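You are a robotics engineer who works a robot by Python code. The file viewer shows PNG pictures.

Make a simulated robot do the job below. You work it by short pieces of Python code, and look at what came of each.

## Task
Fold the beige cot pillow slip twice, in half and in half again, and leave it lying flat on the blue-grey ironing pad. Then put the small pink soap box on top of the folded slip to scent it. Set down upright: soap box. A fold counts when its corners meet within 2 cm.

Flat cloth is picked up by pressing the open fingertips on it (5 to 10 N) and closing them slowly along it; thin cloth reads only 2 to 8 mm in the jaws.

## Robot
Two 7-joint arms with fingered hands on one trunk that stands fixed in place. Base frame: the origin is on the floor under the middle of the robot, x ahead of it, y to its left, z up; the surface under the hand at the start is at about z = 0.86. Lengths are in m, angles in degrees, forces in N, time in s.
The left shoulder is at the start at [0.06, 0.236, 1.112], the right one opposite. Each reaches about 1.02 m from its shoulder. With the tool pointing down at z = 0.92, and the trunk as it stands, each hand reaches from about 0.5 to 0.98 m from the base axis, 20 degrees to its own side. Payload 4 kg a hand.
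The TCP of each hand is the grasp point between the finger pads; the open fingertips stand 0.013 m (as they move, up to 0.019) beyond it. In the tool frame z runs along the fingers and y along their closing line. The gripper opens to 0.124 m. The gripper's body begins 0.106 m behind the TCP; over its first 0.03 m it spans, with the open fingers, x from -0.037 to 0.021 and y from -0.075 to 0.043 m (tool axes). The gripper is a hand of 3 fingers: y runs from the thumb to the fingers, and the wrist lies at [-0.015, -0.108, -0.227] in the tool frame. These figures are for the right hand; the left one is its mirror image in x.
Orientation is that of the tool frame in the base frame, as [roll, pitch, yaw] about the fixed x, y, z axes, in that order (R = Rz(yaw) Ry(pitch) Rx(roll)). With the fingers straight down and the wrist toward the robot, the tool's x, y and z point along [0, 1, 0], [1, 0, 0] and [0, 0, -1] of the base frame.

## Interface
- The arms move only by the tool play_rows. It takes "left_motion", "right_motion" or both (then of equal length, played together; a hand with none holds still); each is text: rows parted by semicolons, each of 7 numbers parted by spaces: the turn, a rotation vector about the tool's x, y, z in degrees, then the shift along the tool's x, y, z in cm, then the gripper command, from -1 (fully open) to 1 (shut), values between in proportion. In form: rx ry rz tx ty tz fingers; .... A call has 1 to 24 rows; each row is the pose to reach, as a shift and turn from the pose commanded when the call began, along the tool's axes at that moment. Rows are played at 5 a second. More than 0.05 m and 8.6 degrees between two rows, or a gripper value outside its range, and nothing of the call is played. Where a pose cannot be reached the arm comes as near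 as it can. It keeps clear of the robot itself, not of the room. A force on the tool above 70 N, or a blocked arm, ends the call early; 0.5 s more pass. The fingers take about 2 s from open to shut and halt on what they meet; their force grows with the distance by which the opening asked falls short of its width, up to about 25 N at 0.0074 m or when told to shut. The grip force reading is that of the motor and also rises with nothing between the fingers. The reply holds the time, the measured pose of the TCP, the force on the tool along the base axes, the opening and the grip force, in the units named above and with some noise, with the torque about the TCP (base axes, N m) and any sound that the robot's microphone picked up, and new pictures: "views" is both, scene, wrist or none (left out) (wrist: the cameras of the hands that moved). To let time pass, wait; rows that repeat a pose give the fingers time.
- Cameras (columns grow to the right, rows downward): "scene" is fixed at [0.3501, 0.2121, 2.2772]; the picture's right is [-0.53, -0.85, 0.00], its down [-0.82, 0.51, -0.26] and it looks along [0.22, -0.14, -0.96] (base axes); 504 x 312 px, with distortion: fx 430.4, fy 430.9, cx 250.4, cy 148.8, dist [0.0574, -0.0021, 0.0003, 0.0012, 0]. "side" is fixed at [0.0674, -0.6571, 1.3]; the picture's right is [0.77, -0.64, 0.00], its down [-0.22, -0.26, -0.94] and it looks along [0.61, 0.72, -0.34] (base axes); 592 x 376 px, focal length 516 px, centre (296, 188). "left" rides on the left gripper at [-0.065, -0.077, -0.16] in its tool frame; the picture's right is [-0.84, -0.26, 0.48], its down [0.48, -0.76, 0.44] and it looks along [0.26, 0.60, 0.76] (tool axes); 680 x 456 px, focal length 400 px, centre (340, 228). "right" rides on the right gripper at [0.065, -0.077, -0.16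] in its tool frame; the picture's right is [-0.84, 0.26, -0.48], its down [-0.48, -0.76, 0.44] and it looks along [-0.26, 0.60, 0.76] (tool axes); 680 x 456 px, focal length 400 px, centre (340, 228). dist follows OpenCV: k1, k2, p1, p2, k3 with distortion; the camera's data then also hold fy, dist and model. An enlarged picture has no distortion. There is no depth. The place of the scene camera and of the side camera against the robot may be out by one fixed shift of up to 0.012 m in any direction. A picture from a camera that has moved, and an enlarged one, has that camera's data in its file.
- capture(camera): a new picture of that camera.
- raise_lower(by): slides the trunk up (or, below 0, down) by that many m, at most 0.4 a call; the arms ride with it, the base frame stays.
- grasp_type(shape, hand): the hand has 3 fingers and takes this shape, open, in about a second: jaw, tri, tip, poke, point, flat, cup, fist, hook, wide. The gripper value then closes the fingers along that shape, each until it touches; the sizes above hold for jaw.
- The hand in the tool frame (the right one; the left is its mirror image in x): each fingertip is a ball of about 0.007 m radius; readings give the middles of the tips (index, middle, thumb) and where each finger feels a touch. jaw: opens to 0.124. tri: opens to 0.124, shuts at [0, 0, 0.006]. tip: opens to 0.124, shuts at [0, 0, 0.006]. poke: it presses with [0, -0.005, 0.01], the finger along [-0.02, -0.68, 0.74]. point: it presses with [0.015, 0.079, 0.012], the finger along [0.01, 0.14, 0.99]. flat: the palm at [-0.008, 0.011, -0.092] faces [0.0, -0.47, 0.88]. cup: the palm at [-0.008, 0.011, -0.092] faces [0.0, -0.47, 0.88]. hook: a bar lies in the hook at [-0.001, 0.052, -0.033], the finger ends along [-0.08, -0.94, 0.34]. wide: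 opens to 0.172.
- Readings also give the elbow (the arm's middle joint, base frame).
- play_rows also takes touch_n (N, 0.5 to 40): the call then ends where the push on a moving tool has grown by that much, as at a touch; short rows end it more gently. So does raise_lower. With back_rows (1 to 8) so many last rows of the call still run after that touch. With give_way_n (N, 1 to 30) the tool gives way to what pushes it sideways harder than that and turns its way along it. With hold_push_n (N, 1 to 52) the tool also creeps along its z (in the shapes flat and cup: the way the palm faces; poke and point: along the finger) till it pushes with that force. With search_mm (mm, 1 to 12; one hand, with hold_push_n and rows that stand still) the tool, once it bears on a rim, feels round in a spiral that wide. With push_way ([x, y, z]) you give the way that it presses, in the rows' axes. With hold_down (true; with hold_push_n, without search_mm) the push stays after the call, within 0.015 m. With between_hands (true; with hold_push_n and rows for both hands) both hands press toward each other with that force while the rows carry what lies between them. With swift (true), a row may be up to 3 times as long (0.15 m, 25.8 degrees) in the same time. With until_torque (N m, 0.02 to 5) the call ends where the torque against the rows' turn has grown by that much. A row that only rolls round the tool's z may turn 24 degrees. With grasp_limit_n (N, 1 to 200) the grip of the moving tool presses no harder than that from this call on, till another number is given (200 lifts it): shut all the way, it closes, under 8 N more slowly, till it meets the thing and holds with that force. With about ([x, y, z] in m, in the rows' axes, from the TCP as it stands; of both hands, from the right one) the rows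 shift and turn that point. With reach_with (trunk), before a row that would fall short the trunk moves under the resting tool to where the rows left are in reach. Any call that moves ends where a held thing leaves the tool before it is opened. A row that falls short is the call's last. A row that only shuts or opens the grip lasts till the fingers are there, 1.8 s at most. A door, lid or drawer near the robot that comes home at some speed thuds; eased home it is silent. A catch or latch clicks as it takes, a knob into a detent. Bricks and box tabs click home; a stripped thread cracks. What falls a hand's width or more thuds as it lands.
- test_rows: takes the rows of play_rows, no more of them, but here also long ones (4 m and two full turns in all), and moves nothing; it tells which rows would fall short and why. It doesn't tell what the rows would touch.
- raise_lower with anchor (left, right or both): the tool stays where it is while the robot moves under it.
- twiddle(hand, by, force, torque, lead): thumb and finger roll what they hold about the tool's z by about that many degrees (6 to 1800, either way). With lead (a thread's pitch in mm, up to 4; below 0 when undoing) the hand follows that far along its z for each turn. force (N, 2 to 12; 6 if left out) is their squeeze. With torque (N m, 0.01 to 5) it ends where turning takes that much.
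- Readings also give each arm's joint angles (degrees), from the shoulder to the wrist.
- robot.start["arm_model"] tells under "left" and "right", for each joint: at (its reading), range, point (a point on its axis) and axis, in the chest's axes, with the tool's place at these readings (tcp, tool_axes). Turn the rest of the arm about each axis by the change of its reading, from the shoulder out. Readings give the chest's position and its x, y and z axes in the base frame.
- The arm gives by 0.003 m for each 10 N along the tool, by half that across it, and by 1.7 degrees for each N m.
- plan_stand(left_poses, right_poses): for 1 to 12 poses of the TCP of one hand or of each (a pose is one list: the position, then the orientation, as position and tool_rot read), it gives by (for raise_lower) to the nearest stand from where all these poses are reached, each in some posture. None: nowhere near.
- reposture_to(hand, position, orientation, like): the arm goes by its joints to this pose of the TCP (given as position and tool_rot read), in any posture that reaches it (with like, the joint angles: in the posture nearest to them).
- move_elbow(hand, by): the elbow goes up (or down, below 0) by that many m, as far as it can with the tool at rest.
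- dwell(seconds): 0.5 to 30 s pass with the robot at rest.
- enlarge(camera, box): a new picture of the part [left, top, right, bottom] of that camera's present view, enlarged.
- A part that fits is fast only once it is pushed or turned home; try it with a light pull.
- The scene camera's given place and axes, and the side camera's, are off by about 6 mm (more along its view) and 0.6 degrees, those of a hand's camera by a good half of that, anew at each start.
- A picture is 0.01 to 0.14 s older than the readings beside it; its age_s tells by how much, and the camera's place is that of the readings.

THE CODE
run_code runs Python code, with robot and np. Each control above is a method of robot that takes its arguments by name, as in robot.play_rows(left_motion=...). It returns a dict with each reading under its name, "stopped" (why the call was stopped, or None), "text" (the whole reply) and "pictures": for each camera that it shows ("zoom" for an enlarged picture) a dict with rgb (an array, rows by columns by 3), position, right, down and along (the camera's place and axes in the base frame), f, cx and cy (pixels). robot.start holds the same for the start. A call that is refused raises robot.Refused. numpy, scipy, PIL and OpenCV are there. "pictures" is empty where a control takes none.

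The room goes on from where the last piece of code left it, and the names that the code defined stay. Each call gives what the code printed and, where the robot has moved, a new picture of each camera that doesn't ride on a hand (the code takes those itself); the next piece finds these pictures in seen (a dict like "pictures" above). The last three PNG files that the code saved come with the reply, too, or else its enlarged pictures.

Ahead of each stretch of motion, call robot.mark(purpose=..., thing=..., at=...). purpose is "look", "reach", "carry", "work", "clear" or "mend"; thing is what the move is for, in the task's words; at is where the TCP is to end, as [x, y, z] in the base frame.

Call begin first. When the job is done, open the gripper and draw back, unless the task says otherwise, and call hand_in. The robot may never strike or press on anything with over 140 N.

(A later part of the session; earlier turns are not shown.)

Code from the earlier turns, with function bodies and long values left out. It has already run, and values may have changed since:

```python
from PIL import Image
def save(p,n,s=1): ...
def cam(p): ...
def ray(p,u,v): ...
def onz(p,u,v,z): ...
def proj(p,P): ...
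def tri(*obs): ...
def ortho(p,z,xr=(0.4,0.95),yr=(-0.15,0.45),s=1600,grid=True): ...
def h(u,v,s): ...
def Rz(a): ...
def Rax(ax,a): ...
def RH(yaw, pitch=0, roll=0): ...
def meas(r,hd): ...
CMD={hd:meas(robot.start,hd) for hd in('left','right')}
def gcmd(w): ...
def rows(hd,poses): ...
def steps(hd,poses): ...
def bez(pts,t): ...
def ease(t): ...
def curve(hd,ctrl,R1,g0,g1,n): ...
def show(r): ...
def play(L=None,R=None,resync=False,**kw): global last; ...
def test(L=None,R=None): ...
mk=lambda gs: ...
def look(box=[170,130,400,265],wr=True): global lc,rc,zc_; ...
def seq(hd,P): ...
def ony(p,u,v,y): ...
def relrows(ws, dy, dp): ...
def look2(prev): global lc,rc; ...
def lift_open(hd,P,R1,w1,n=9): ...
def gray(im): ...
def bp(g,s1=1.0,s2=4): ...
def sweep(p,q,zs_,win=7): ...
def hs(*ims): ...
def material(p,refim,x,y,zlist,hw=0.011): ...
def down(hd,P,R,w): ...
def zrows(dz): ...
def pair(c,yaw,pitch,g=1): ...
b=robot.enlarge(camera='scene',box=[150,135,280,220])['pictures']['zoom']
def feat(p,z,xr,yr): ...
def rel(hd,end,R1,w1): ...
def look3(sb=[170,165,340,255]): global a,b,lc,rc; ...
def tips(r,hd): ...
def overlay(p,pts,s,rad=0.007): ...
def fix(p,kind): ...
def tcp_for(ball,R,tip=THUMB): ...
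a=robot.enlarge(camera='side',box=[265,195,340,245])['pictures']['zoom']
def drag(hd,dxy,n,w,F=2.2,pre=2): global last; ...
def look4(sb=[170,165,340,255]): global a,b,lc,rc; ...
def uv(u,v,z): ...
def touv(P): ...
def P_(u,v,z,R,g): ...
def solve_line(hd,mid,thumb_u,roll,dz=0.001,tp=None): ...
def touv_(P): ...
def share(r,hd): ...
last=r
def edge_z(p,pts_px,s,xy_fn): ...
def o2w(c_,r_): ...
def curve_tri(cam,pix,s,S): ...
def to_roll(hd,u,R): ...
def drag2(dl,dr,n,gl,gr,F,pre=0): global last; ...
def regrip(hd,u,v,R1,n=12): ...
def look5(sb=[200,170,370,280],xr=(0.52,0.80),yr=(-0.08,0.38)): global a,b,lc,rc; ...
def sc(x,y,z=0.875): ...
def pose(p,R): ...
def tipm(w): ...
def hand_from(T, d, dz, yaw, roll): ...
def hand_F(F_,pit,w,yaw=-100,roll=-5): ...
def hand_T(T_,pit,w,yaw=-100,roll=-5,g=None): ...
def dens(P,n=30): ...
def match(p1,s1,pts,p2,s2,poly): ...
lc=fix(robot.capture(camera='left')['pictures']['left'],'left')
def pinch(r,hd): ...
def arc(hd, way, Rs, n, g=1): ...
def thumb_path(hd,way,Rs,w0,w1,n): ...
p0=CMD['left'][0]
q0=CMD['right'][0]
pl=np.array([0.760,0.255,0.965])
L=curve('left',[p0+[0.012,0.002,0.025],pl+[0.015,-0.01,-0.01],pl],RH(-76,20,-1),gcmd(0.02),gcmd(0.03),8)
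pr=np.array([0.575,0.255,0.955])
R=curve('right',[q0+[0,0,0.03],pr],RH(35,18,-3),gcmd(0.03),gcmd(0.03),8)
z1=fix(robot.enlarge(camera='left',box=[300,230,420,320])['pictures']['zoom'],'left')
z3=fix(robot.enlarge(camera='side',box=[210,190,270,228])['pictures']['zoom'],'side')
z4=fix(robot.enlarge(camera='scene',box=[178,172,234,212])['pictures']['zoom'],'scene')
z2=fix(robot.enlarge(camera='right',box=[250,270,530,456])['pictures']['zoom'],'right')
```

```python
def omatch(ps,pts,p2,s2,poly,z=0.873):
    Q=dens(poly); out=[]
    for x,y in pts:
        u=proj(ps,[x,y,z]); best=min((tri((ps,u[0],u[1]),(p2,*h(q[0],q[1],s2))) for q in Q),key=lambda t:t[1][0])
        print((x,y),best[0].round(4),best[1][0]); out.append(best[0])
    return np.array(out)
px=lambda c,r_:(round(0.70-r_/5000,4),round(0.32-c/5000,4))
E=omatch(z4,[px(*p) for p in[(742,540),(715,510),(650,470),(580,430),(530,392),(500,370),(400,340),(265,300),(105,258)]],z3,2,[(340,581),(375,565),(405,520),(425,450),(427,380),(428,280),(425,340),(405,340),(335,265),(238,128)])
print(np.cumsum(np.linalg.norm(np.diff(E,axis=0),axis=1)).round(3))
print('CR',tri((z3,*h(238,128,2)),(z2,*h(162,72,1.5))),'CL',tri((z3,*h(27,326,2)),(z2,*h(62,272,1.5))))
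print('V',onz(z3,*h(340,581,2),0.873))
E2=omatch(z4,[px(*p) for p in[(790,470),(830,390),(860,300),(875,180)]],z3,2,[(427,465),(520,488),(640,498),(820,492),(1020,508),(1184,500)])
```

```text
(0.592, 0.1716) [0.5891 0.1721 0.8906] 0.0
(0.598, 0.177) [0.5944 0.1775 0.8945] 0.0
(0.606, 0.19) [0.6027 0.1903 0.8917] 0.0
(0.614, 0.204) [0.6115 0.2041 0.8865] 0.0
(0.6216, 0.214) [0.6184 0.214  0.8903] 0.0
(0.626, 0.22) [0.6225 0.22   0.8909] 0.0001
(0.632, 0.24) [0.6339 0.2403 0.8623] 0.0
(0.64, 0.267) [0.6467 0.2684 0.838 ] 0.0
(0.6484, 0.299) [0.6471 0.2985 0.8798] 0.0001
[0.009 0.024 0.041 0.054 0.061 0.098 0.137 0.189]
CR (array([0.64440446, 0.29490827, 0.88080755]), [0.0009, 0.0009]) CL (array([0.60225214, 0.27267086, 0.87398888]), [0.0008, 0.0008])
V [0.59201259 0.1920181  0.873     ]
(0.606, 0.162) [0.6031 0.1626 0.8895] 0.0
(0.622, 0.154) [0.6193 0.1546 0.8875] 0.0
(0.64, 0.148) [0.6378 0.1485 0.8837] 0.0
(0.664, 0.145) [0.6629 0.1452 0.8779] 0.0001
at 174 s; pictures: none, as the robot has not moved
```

```python
CMD['right']=meas(last,'right'); CMD['left']=meas(last,'left')
p0=CMD['left'][0]
R=thumb_path('right',[(0.585,0.222,0.918),(0.603,0.207,0.887)],[RH(52,18,-4),RH(68,18,-5)],0.03,0.04,7)
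L=curve('left',[p0+[-0.008,-0.006,-0.022]],CMD['left'][1],gcmd(0.03),gcmd(0.03),7)
test(L,R)
robot.mark(purpose='work',thing='beige cot pillow slip',at=[float(x) for x in R[-1][0]+[-0.020,-0.009,-0.006]])
r=play(L,R); print(tips(r,'right').round(4))
if not r['stopped']: r=drag('right',[-0.020,-0.009],6,0.04,F=2.0,pre=4)
look5([200,150,320,240])
Image.fromarray(ortho(b,0.873,(0.52,0.82),(0.02,0.36),2400)).save('o1.png')
```

```text
L steps [0.004 0.   ]
R steps [0.012 5.921]
every row is in reach
left fingertips at the last pose, as now bent (base frame): [[0.751, 0.226, 0.943], [0.768, 0.229, 0.943], [0.749, 0.267, 0.925]]
right fingertips at the last pose, as now bent (base frame): [[0.611, 0.255, 0.906], [0.627, 0.249, 0.908], [0.604, 0.213, 0.89]]
t 176.3 stopped None
left position=[0.7553, 0.2479, 0.9407] tool_rot=[159.4, 1.4, 13.3] contact_force=[0.9, -0.2, -0.3] torque=[-0.02, -0.01, 0.03] width=0.0298 grasp_force=0.1 elbow=[0.4094, 0.3295, 1.2841] joint angles=[2.1, 55.8, -25.5, 63.5, -118.2, -76.6, 61.5] fingertips=[[-0.0084, 0.021, 0.0053], [0.0094, 0.0216, 0.0049], [0.0, -0.0231, 0.0081]]
right position=[0.6107, 0.2312, 0.9058] tool_rot=[162.2, 5.1, 158.1] contact_force=[-0.3, 0.6, -0.6] torque=[0.0, 0.01, 0.0] width=0.0398 grasp_force=0.1 elbow=[0.4215, -0.2263, 1.2833] joint angles=[-7.8, 61.9, 31.3, 96.3, -140.7, 7.7, 80.6] fingertips=[[0.0076, 0.0267, 0.0053], [-0.0088, 0.0271, 0.0052], [-0.0005, -0.0277, 0.0082]]
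{"left joints allow a turn about the tool's z of": [50.0, -110.0], "right joints allow a turn about the tool's z of": [160.0, -310.0]}
[[0.6135 0.2592 0.9082]
 [0.6288 0.2535 0.9099]
 [0.6036 0.2083 0.8896]]
t 178.8 stopped None
left position=[0.7553, 0.2478, 0.9407] tool_rot=[159.4, 1.4, 13.3] contact_force=[-0.5, 0.9, 0.3] torque=[0.03, -0.02, 0.03] width=0.0298 grasp_force=0.1 elbow=[0.4094, 0.3295, 1.2841] joint angles=[2.1, 55.8, -25.5, 63.5, -118.2, -76.6, 61.5] fingertips=[[-0.0084, 0.021, 0.0053], [0.0094, 0.0216, 0.0049], [0.0, -0.0231, 0.0081]]
right position=[0.5895, 0.2224, 0.8979] tool_rot=[162.2, 5.1, 158.1] contact_force=[-0.7, -0.3, 0.1] torque=[0.01, 0.04, -0.03] width=0.0398 grasp_force=0.0 elbow=[0.4244, -0.2414, 1.2747] joint angles=[-4.0, 62.6, 35.4, 100.7, -142.9, 11.9, 79.9] fingertips=[[0.0076, 0.0267, 0.0053], [-0.0088, 0.0271, 0.0052], [-0.0005, -0.0277, 0.0082]]
{"right joints allow a turn about the tool's z of": [160.0, -310.0]}
[[0.5923 0.2504 0.9003]
 [0.6076 0.2447 0.902 ]
 [0.5824 0.1995 0.8817]]
at 179 s; pictures: scene, side, a.png, w.png, o1.png
```

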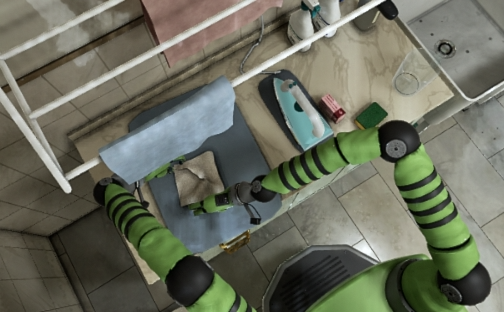

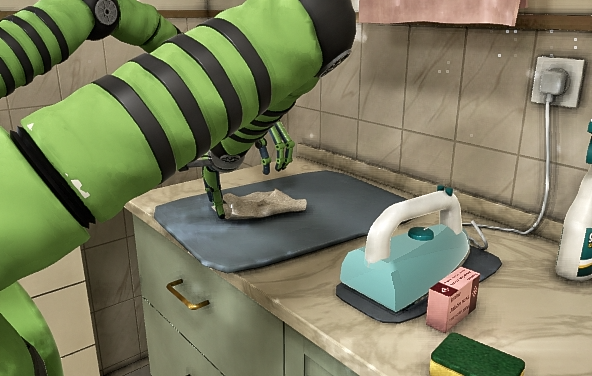

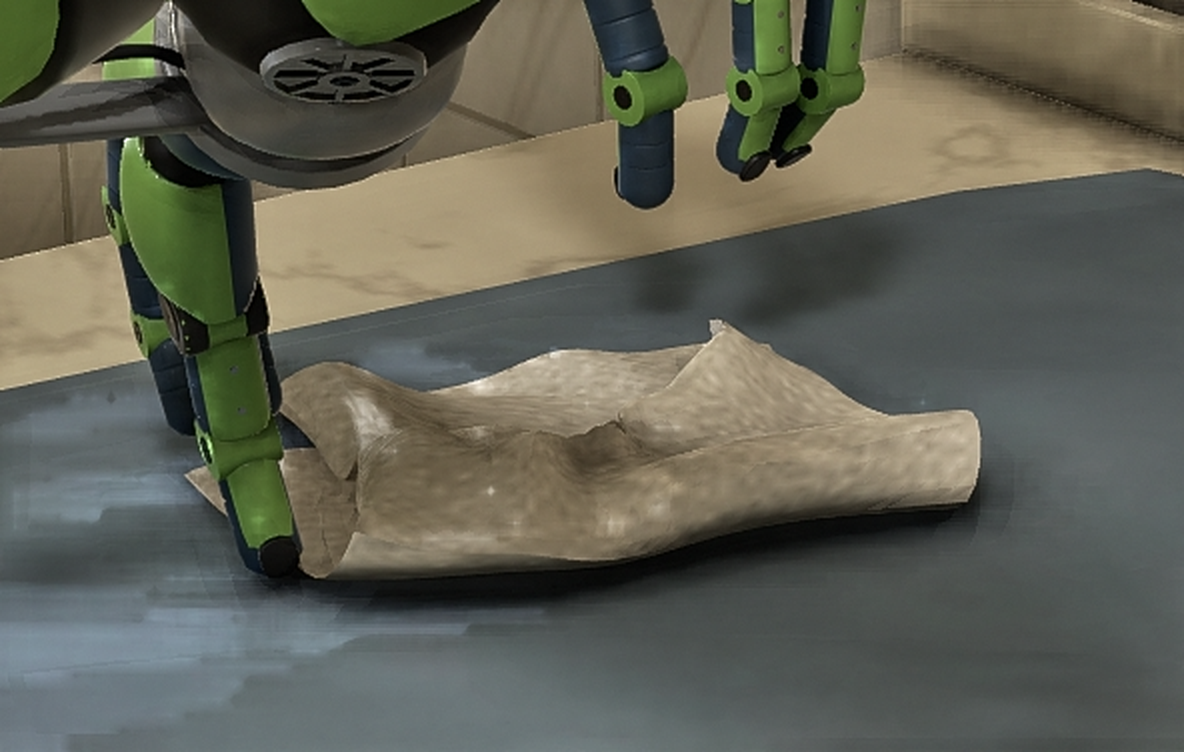

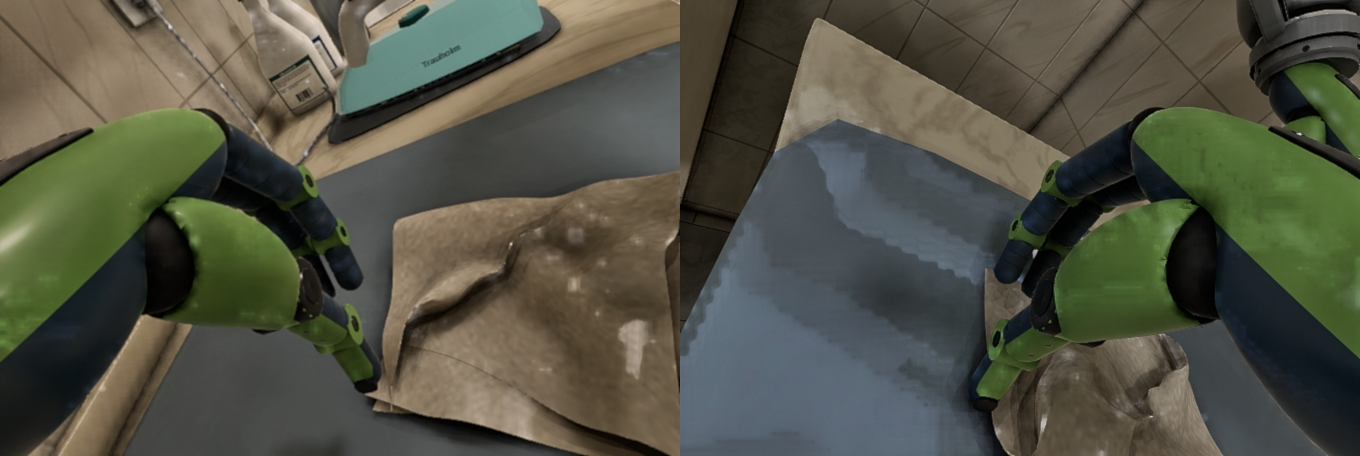

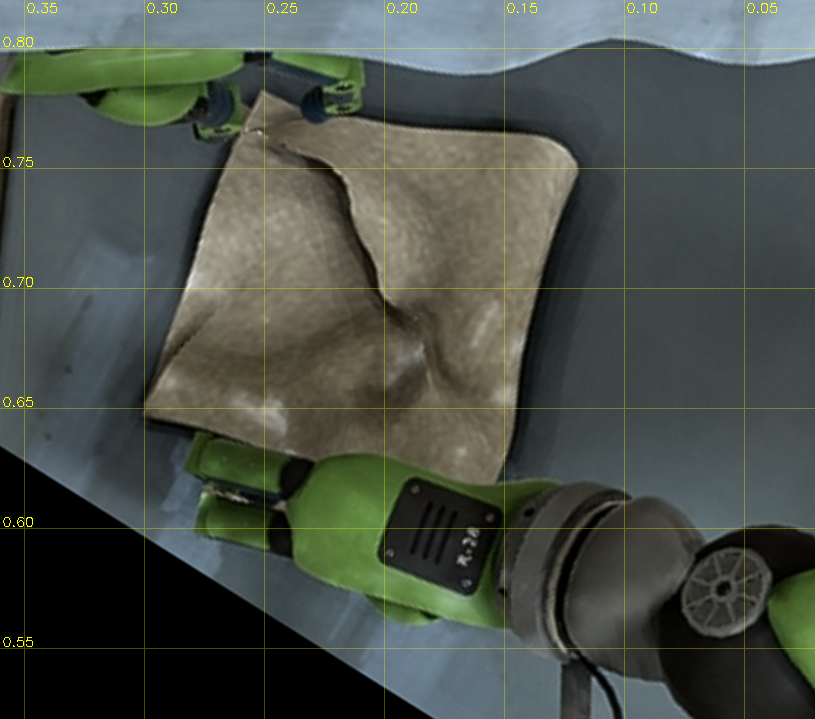

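```python
z1=fix(robot.enlarge(camera='left',box=[340,280,540,430])['pictures']['zoom'],'left'); save(z1,'z1.png',1.5)
z3=fix(robot.enlarge(camera='side',box=[250,178,315,219])['pictures']['zoom'],'side'); save(z3,'z3.png',2)
z4=fix(robot.enlarge(camera='scene',box=[165,148,225,190])['pictures']['zoom'],'scene'); Image.fromarray(ortho(z4,0.875,(0.66,0.80),(0.12,0.32),5000)).save('z4.png')
```

```text
at 179 s; pictures: z1.png, z3.png, z4.png
```

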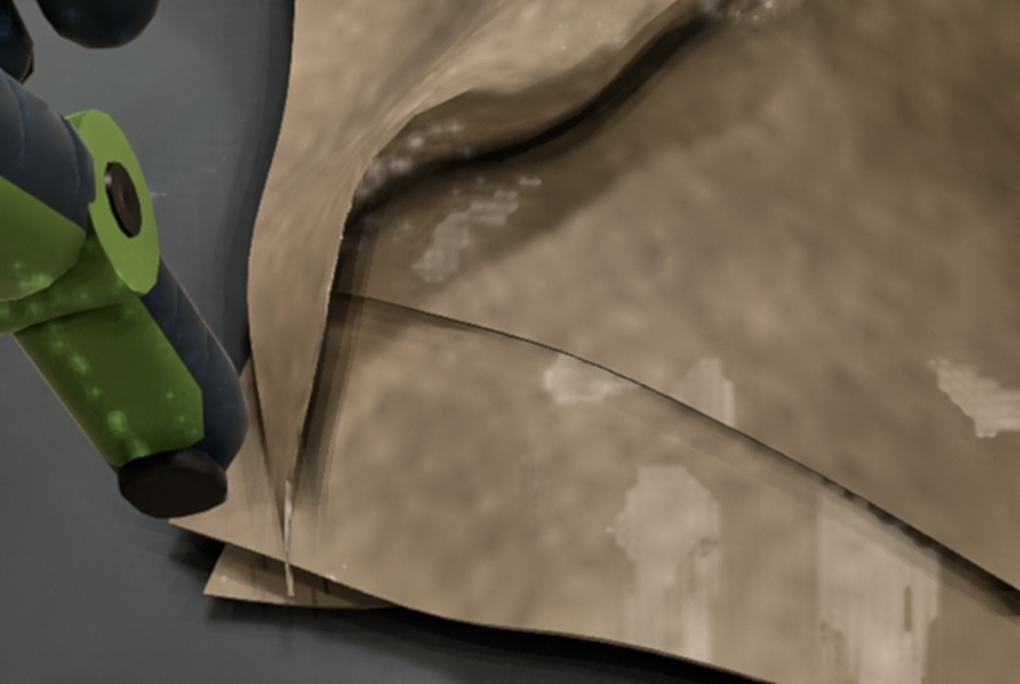

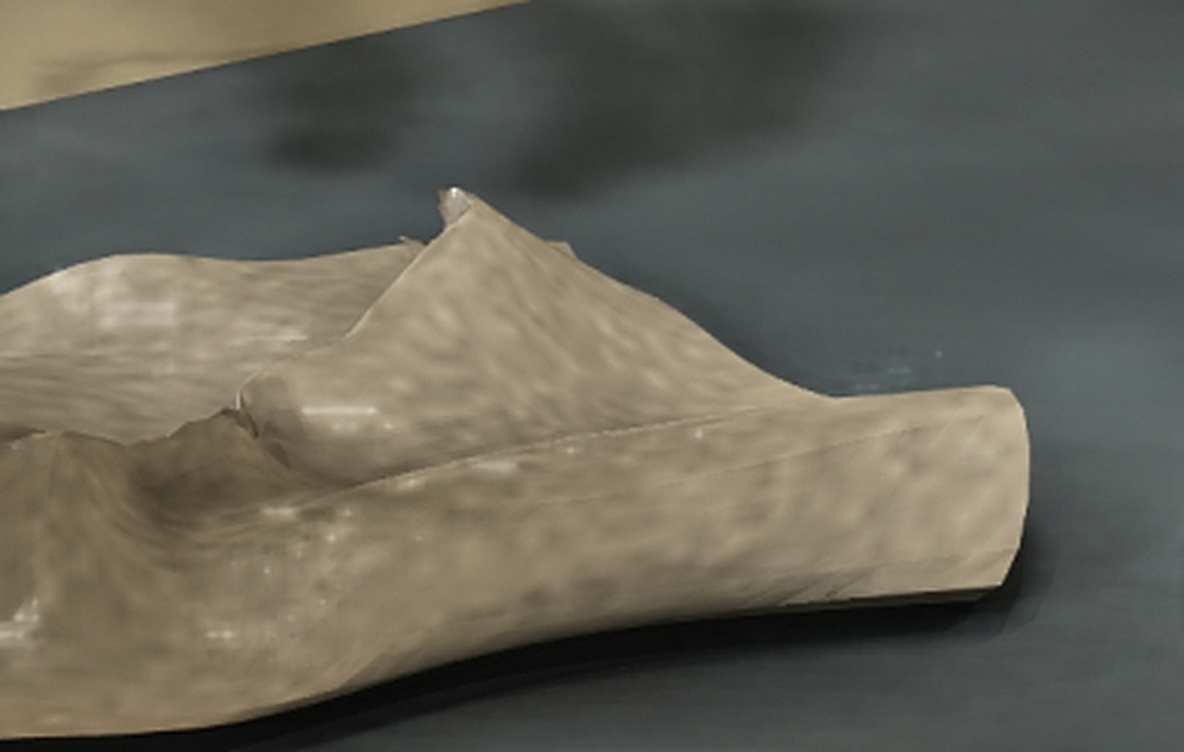

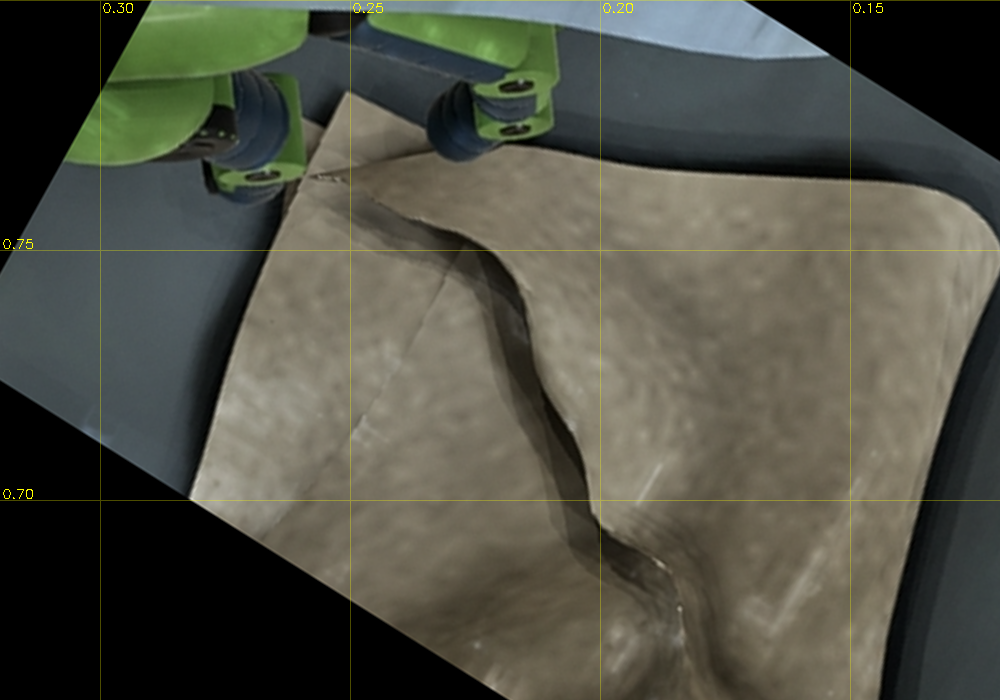

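```python
CMD['right']=meas(last,'right'); p0=CMD['left'][0]
R=thumb_path('right',[(0.595,0.215,0.912),(0.655,0.255,0.916),(0.684,0.268,0.888)],[RH(70,18,-5),RH(72,18,-5),RH(74,18,-5)],0.04,0.035,9)
L=curve('left',[p0+[0.005,0.01,0.03],[0.772,0.305,0.99]],RH(-68,18,-1),gcmd(0.03),gcmd(0.03),6); L+=[L[-1]]*3
test(L,R)
```

```text
L steps [0.017 1.821]
R steps [0.031 0.831]
every row is in reach
left fingertips at the last pose, as now bent (base frame): [[0.772, 0.282, 0.994], [0.788, 0.288, 0.994], [0.764, 0.323, 0.977]]
right fingertips at the last pose, as now bent (base frame): [[0.689, 0.318, 0.906], [0.705, 0.313, 0.907], [0.685, 0.265, 0.887]]
at 179 s; pictures: scene, side
```

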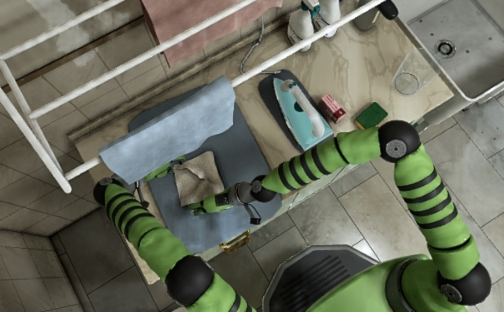

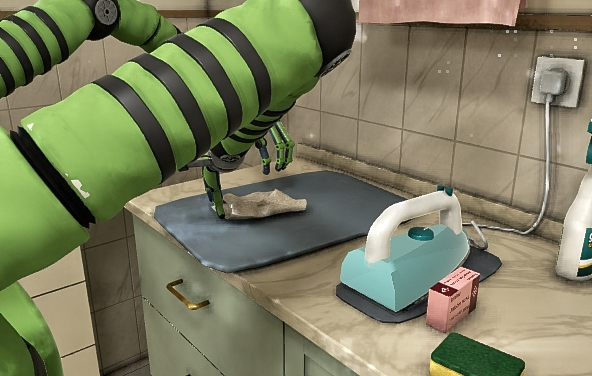

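```python
R=thumb_path('right',[(0.595,0.213,0.912),(0.652,0.248,0.917),(0.680,0.258,0.887)],[RH(70,18,-5),RH(72,18,-5),RH(74,18,-5)],0.04,0.035,9)
robot.mark(purpose='work',thing='beige cot pillow slip',at=[float(x) for x in R[-1][0]+[-0.060,-0.002,-0.005]])
r=play(L,R); print(tips(r,'right').round(4))
if not r['stopped']: r=drag('right',[-0.060,-0.002],12,0.035,F=2.0,pre=5)
look5([200,160,320,240])
Image.fromarray(ortho(b,0.875,(0.52,0.82),(0.02,0.36),2400)).save('o1.png')
```

```text
t 181.9 stopped None
left position=[0.7738, 0.3054, 0.9904] tool_rot=[162.2, 0.7, 21.8] contact_force=[0.2, 0.0, -0.6] torque=[0.01, 0.0, -0.01] width=0.0299 grasp_force=0.2 elbow=[0.3943, 0.3427, 1.3018] joint angles=[2.6, 52.1, -29.1, 60.2, -118.3, -75.6, 69.1] fingertips=[[-0.0084, 0.021, 0.0053], [0.0094, 0.0216, 0.0049], [0.0, -0.0231, 0.0081]]
right position=[0.6883, 0.2793, 0.9004] tool_rot=[161.8, 5.0, 163.7] contact_force=[-0.2, -0.2, -0.1] torque=[-0.01, 0.0, 0.01] width=0.0365 grasp_force=0.1 elbow=[0.414, -0.1294, 1.2646] joint angles=[-21.7, 68.8, 12.7, 71.1, -135.1, -15.1, 82.4] fingertips=[[0.0084, 0.0245, 0.0049], [-0.009, 0.025, 0.0047], [-0.0004, -0.0264, 0.0076]]
{"left joints allow a turn about the tool's z of": [30.0, -110.0], "right joints allow a turn about the tool's z of": [150.0, -50.0]}
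[[0.687  0.3055 0.9027]
 [0.7037 0.3011 0.9045]
 [0.6836 0.257  0.885 ]]
t 185.8 stopped None
left position=[0.7737, 0.3055, 0.9904] tool_rot=[162.2, 0.7, 21.8] contact_force=[0.5, 0.4, 0.6] torque=[-0.03, -0.02, 0.0] width=0.0299 grasp_force=0.1 elbow=[0.3943, 0.3427, 1.3018] joint angles=[2.6, 52.1, -29.1, 60.2, -118.3, -75.6, 69.2] fingertips=[[-0.0084, 0.021, 0.0053], [0.0094, 0.0216, 0.0049], [0.0, -0.0231, 0.0081]]
right position=[0.6269, 0.2762, 0.8968] tool_rot=[161.8, 5.2, 163.8] contact_force=[0.4, 1.0, 1.5] torque=[0.0, -0.03, -0.01] width=0.0351 grasp_force=0.1 elbow=[0.4167, -0.1692, 1.2742] joint angles=[-15.9, 65.7, 23.5, 84.9, -132.6, -3.2, 73.8] fingertips=[[0.0084, 0.0245, 0.0049], [-0.009, 0.025, 0.0047], [-0.0002, -0.0246, 0.0082]]
{"right joints allow a turn about the tool's z of": [180.0, -90.0]}
[[0.6255 0.3024 0.899 ]
 [0.6423 0.298  0.9009]
 [0.6226 0.2558 0.8814]]
at 186 s; pictures: scene, side, a.png, w.png, o1.png
```

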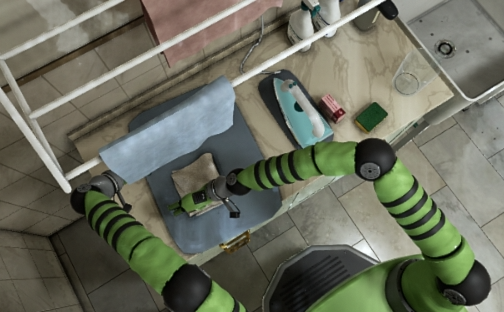

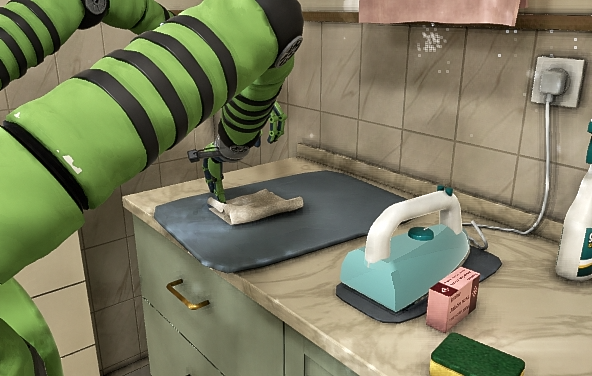

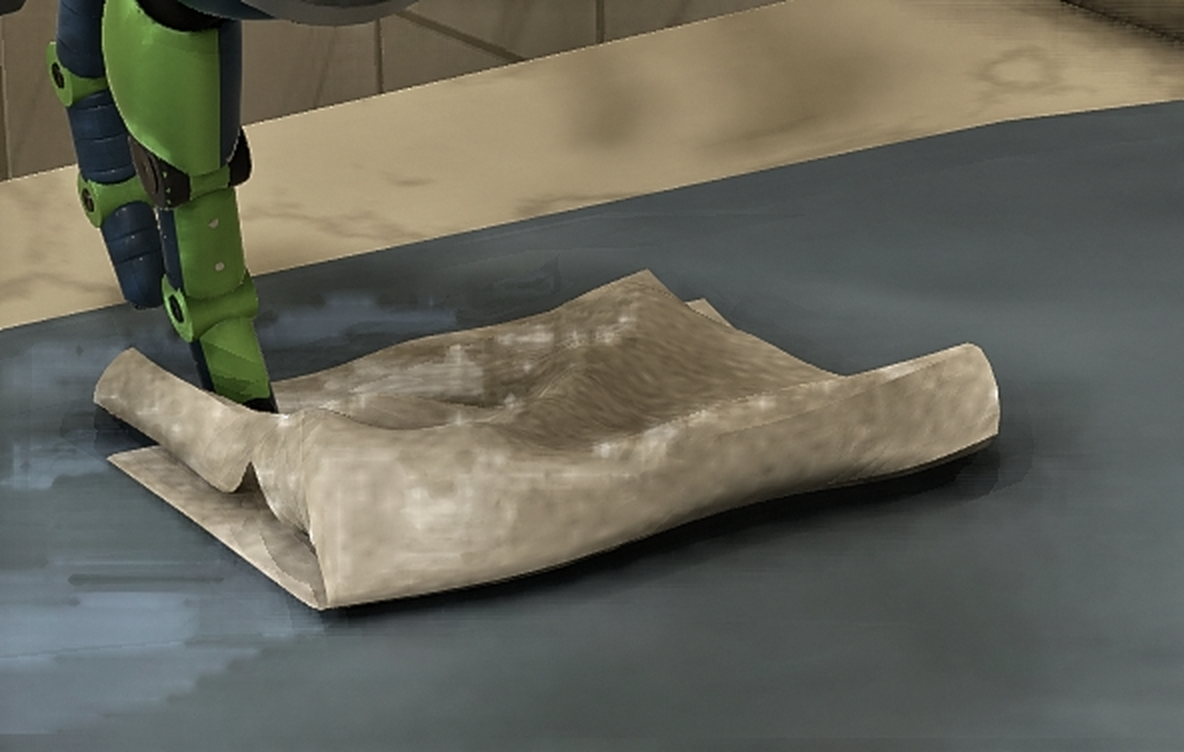

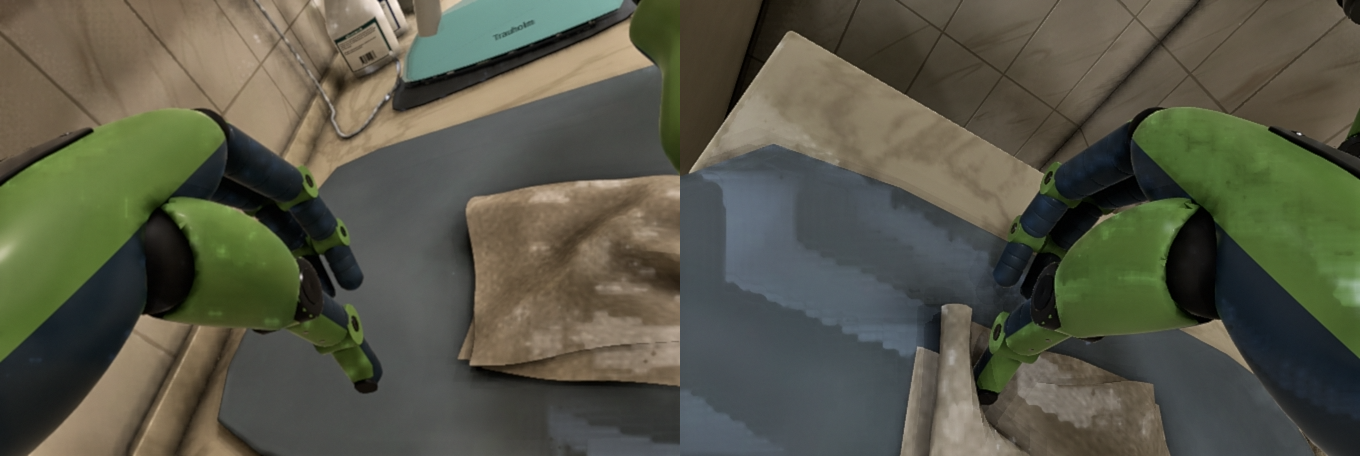

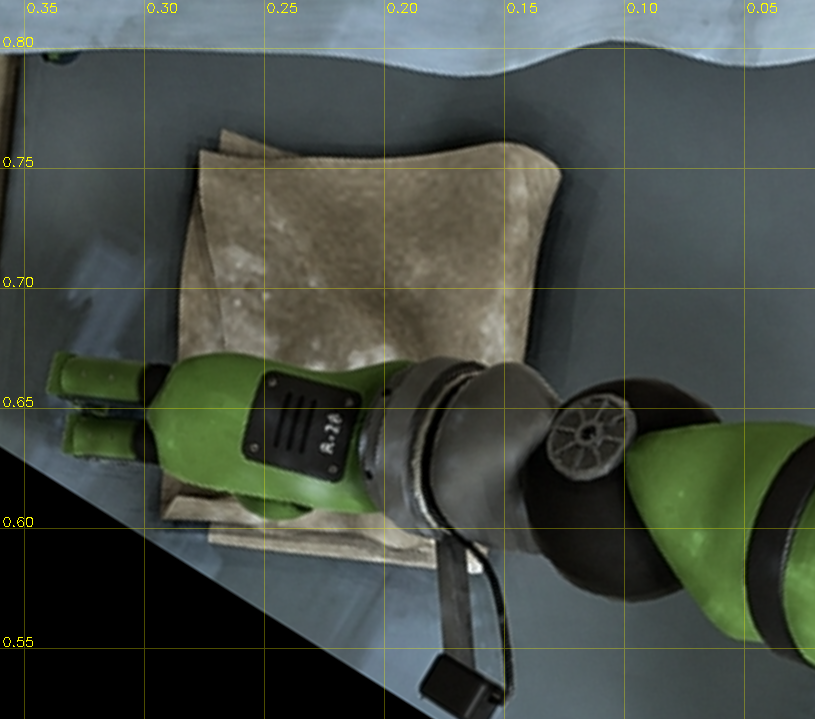

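```python
z1=fix(robot.enlarge(camera='left',box=[440,300,600,406])['pictures']['zoom'],'left'); save(z1,'z1.png',1.5)
z2=fix(robot.enlarge(camera='right',box=[340,330,520,450])['pictures']['zoom'],'right'); save(z2,'z2.png',1.5)
z4=fix(robot.enlarge(camera='scene',box=[163,150,223,192])['pictures']['zoom'],'scene'); Image.fromarray(ortho(z4,0.875,(0.66,0.80),(0.11,0.31),5000)).save('z4.png')
print('BR',tri((a,*h(648,269,2)),(lc,470,365)),'TR',tri((a,*h(703,299,2)),(lc,458,359)))
```

```text
BR (array([0.75362423, 0.27420569, 0.88057211]), [0.0007, 0.0007]) TR (array([0.76456037, 0.26559793, 0.87240121]), [0.0005, 0.0005])
at 186 s; pictures: z1.png, z2.png, z4.png
```

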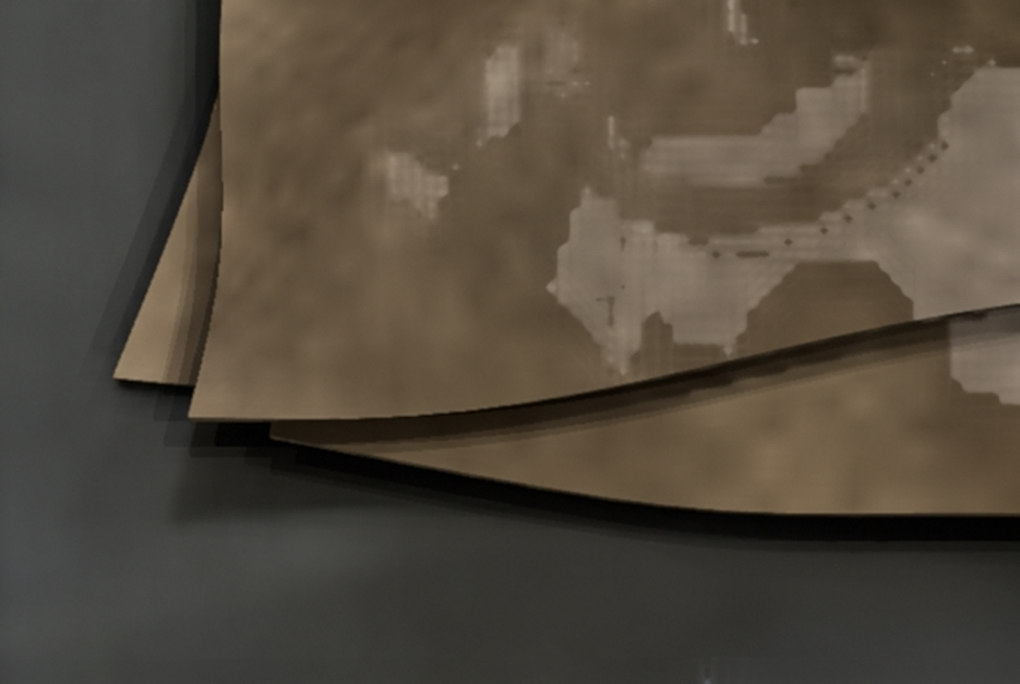

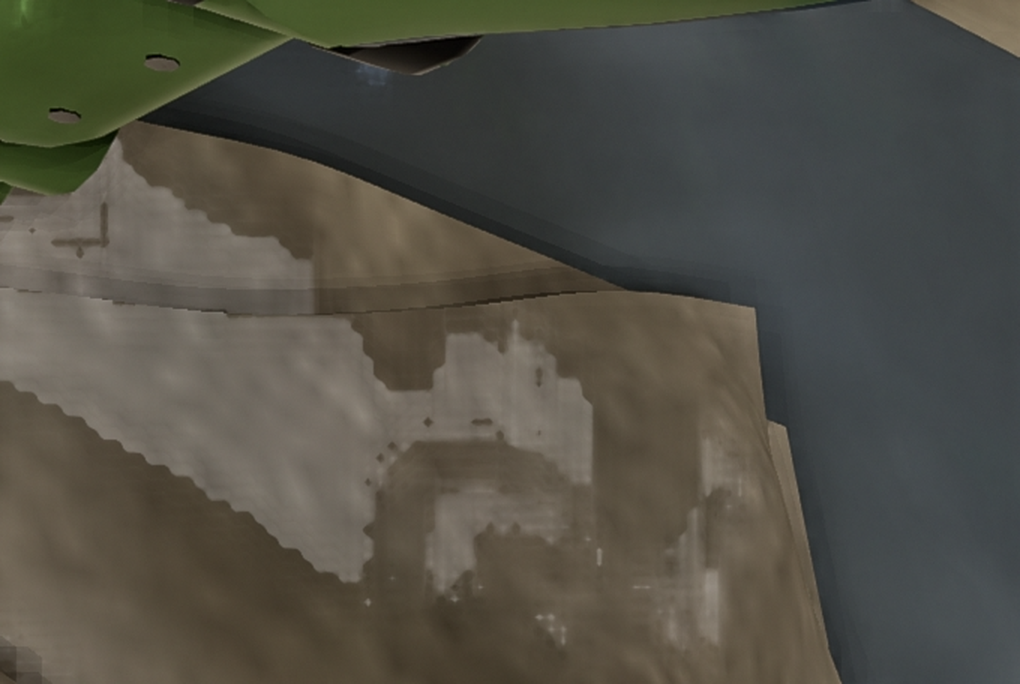

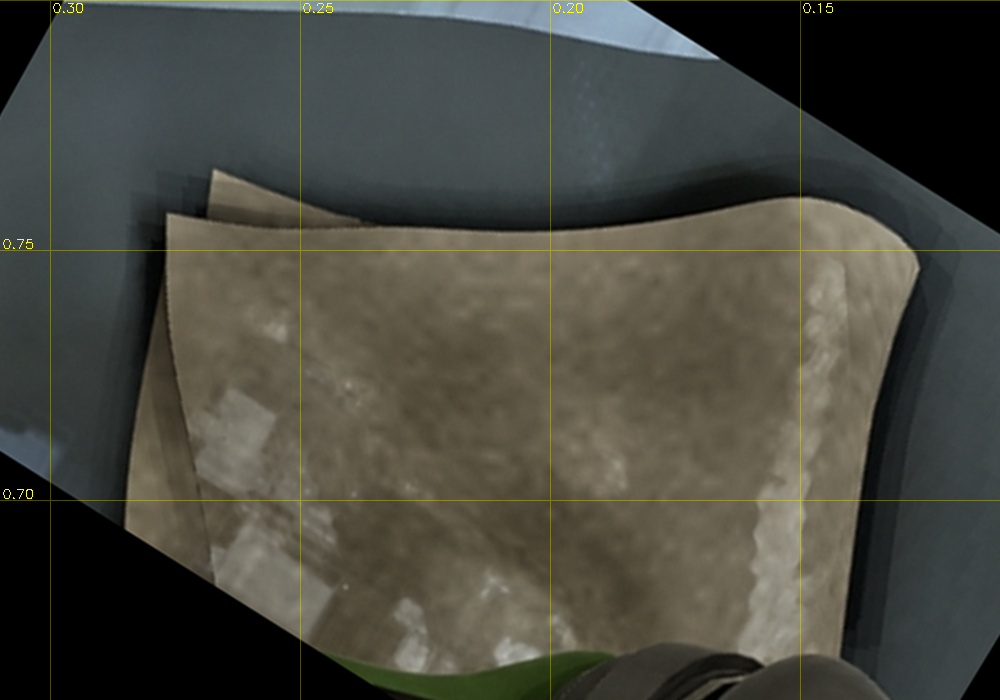

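```python
robot.mark(purpose='work',thing='beige cot pillow slip',at=[0.624,0.252,0.897])
r=drag('right',[-0.002,-0.024],6,0.035,F=2.0,pre=1)
def corners(box=[440,290,620,410]):
    global z1,z4,a,lc
    lc=fix(robot.capture(camera='left')['pictures']['left'],'left')
    z1=fix(robot.enlarge(camera='left',box=box)['pictures']['zoom'],'left'); save(z1,'z1.png',1.5)
    a=fix(robot.enlarge(camera='side',box=[200,165,320,240])['pictures']['zoom'],'side'); save(a,'a.png',2)
    z4=fix(robot.enlarge(camera='scene',box=[160,145,250,220])['pictures']['zoom'],'scene'); Image.fromarray(ortho(z4,0.875,(0.56,0.80),(0.09,0.32),4000)).save('z4.png')
corners()
```

```text
t 187.8 stopped None
left position=[0.7737, 0.3055, 0.9904] tool_rot=[162.1, 0.7, 22.1] contact_force=[1.1, -0.1, -0.2] torque=[-0.04, -0.01, -0.03] width=0.0299 grasp_force=0.1 elbow=[0.394, 0.3414, 1.304] joint angles=[2.6, 52.1, -29.1, 60.2, -118.3, -75.6, 69.2] fingertips=[[-0.0084, 0.021, 0.0053], [0.0094, 0.0216, 0.0049], [0.0, -0.0231, 0.0081]]
right position=[0.6249, 0.2531, 0.8972] tool_rot=[161.8, 5.2, 163.8] contact_force=[0.0, 1.3, 2.6] torque=[0.0, 0.03, -0.02] width=0.0354 grasp_force=0.1 elbow=[0.4231, -0.1961, 1.274] joint angles=[-12.1, 64.3, 25.9, 88.4, -132.8, -2.2, 71.4] fingertips=[[0.0084, 0.0245, 0.0049], [-0.009, 0.025, 0.0047], [0.0004, -0.0256, 0.0076]]
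{"right joints allow a turn about the tool's z of": [200.0, -110.0]}
[[0.6235 0.2793 0.8994]
 [0.6403 0.2749 0.9013]
 [0.6197 0.2318 0.882 ]]
at 188 s; pictures: scene, side, z1.png, a.png, z4.png
```

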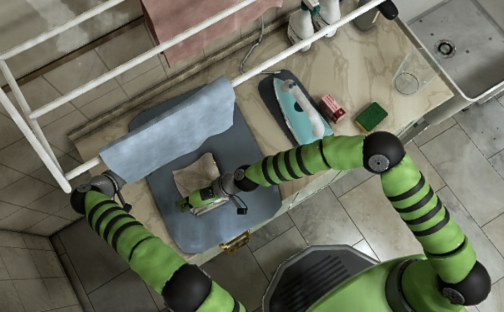

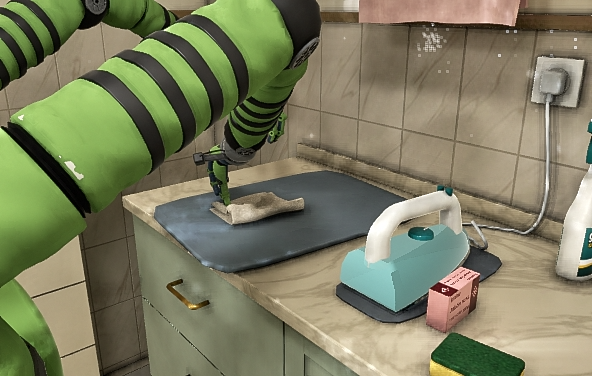

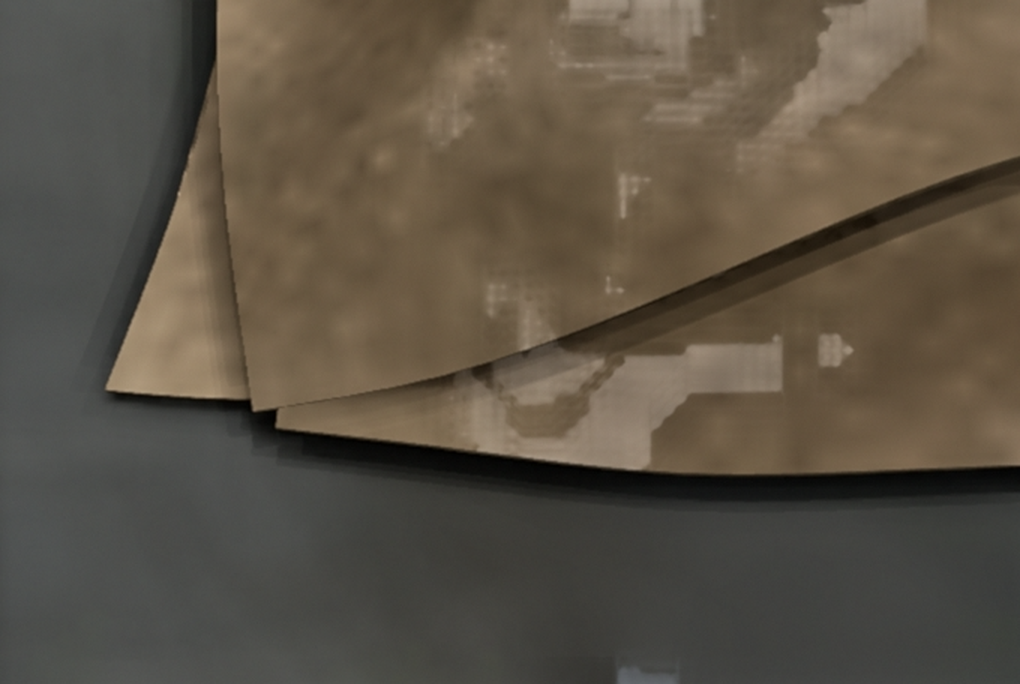

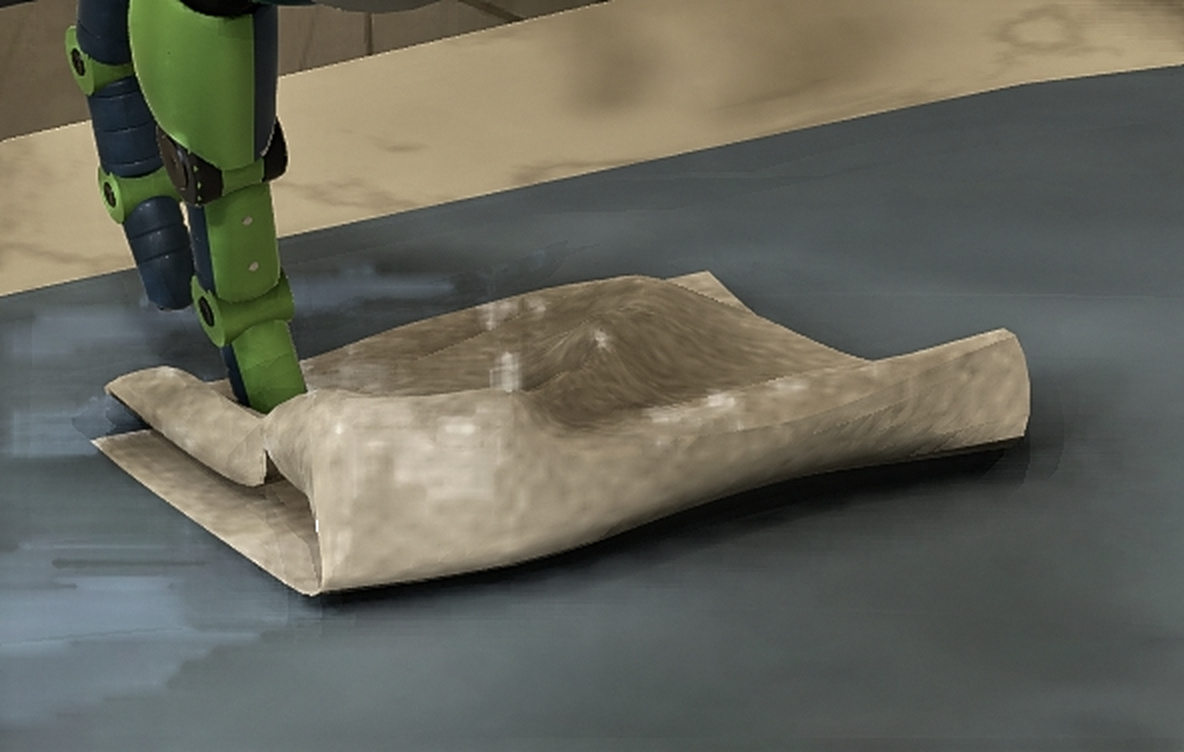

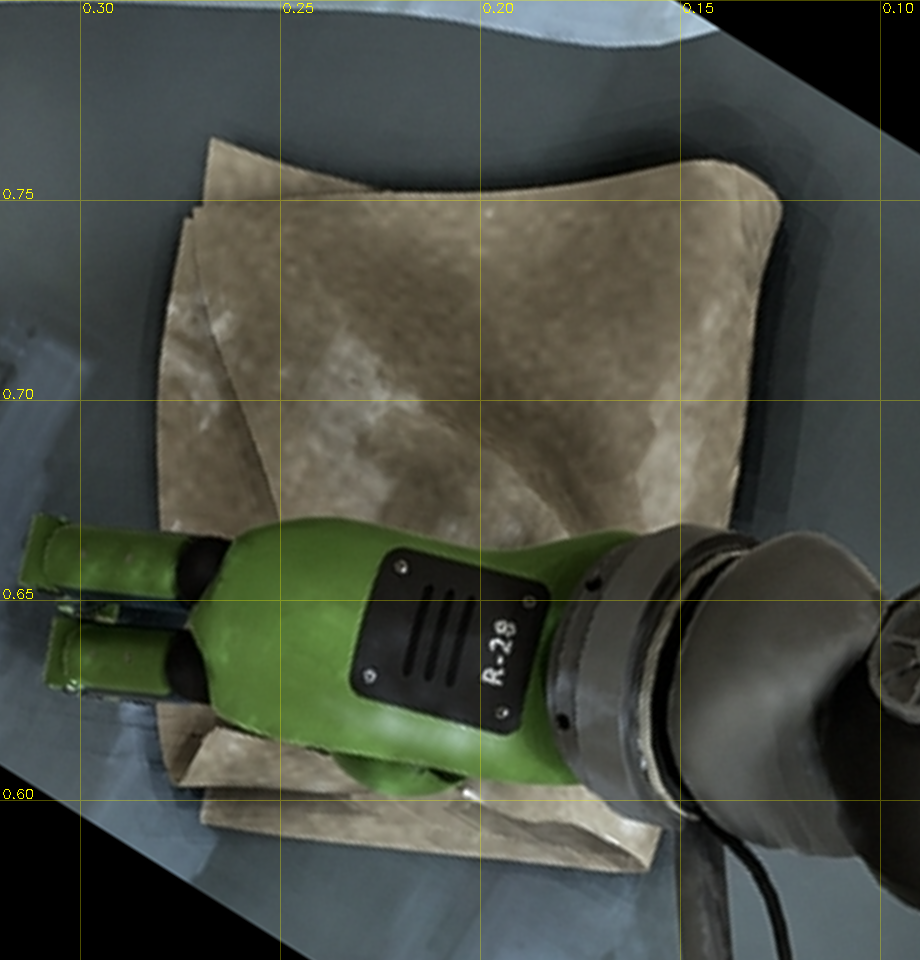

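```python
CMD['right']=meas(last,'right')
R=thumb_path('right',[(0.617,0.232,0.902),(0.598,0.233,0.906),(0.5935,0.233,0.886)],[RH(74,18,-7),RH(74,18,-10),RH(74,18,-12)],0.035,0.035,7)
robot.mark(purpose='work',thing='beige cot pillow slip',at=[float(x) for x in R[-1][0]+[-0.006,-0.027,-0.005]])
r=play(R=R,resync=True); print(tips(r,'right').round(4))
corners()
```

```text
t 189.9 stopped None
left position=[0.7738, 0.3055, 0.9903] tool_rot=[162.1, 0.7, 22.1] contact_force=[0.5, 0.3, 0.4] torque=[0.01, 0.0, -0.04] width=0.0299 grasp_force=0.1 elbow=[0.394, 0.3414, 1.304] joint angles=[2.6, 52.1, -29.1, 60.2, -118.3, -75.6, 69.1] fingertips=[[-0.0084, 0.021, 0.0053], [0.0094, 0.0216, 0.0049], [0.0, -0.0231, 0.0081]]
right position=[0.5962, 0.2539, 0.9012] tool_rot=[161.9, 11.9, 164.1] contact_force=[0.9, -0.6, -0.8] torque=[0.01, 0.0, 0.01] width=0.0354 grasp_force=0.1 elbow=[0.4301, -0.2231, 1.2621] joint angles=[-7.0, 65.1, 35.9, 96.8, -138.3, 11.6, 67.0] fingertips=[[0.0084, 0.0245, 0.0049], [-0.009, 0.025, 0.0047], [0.0004, -0.0256, 0.0076]]
{"right joints allow a turn about the tool's z of": [160.0, -210.0]}
[[0.5945 0.2802 0.9024]
 [0.6109 0.2759 0.9063]
 [0.5928 0.232  0.8863]]
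at 190 s; pictures: scene, side, z1.png, a.png, z4.png
```

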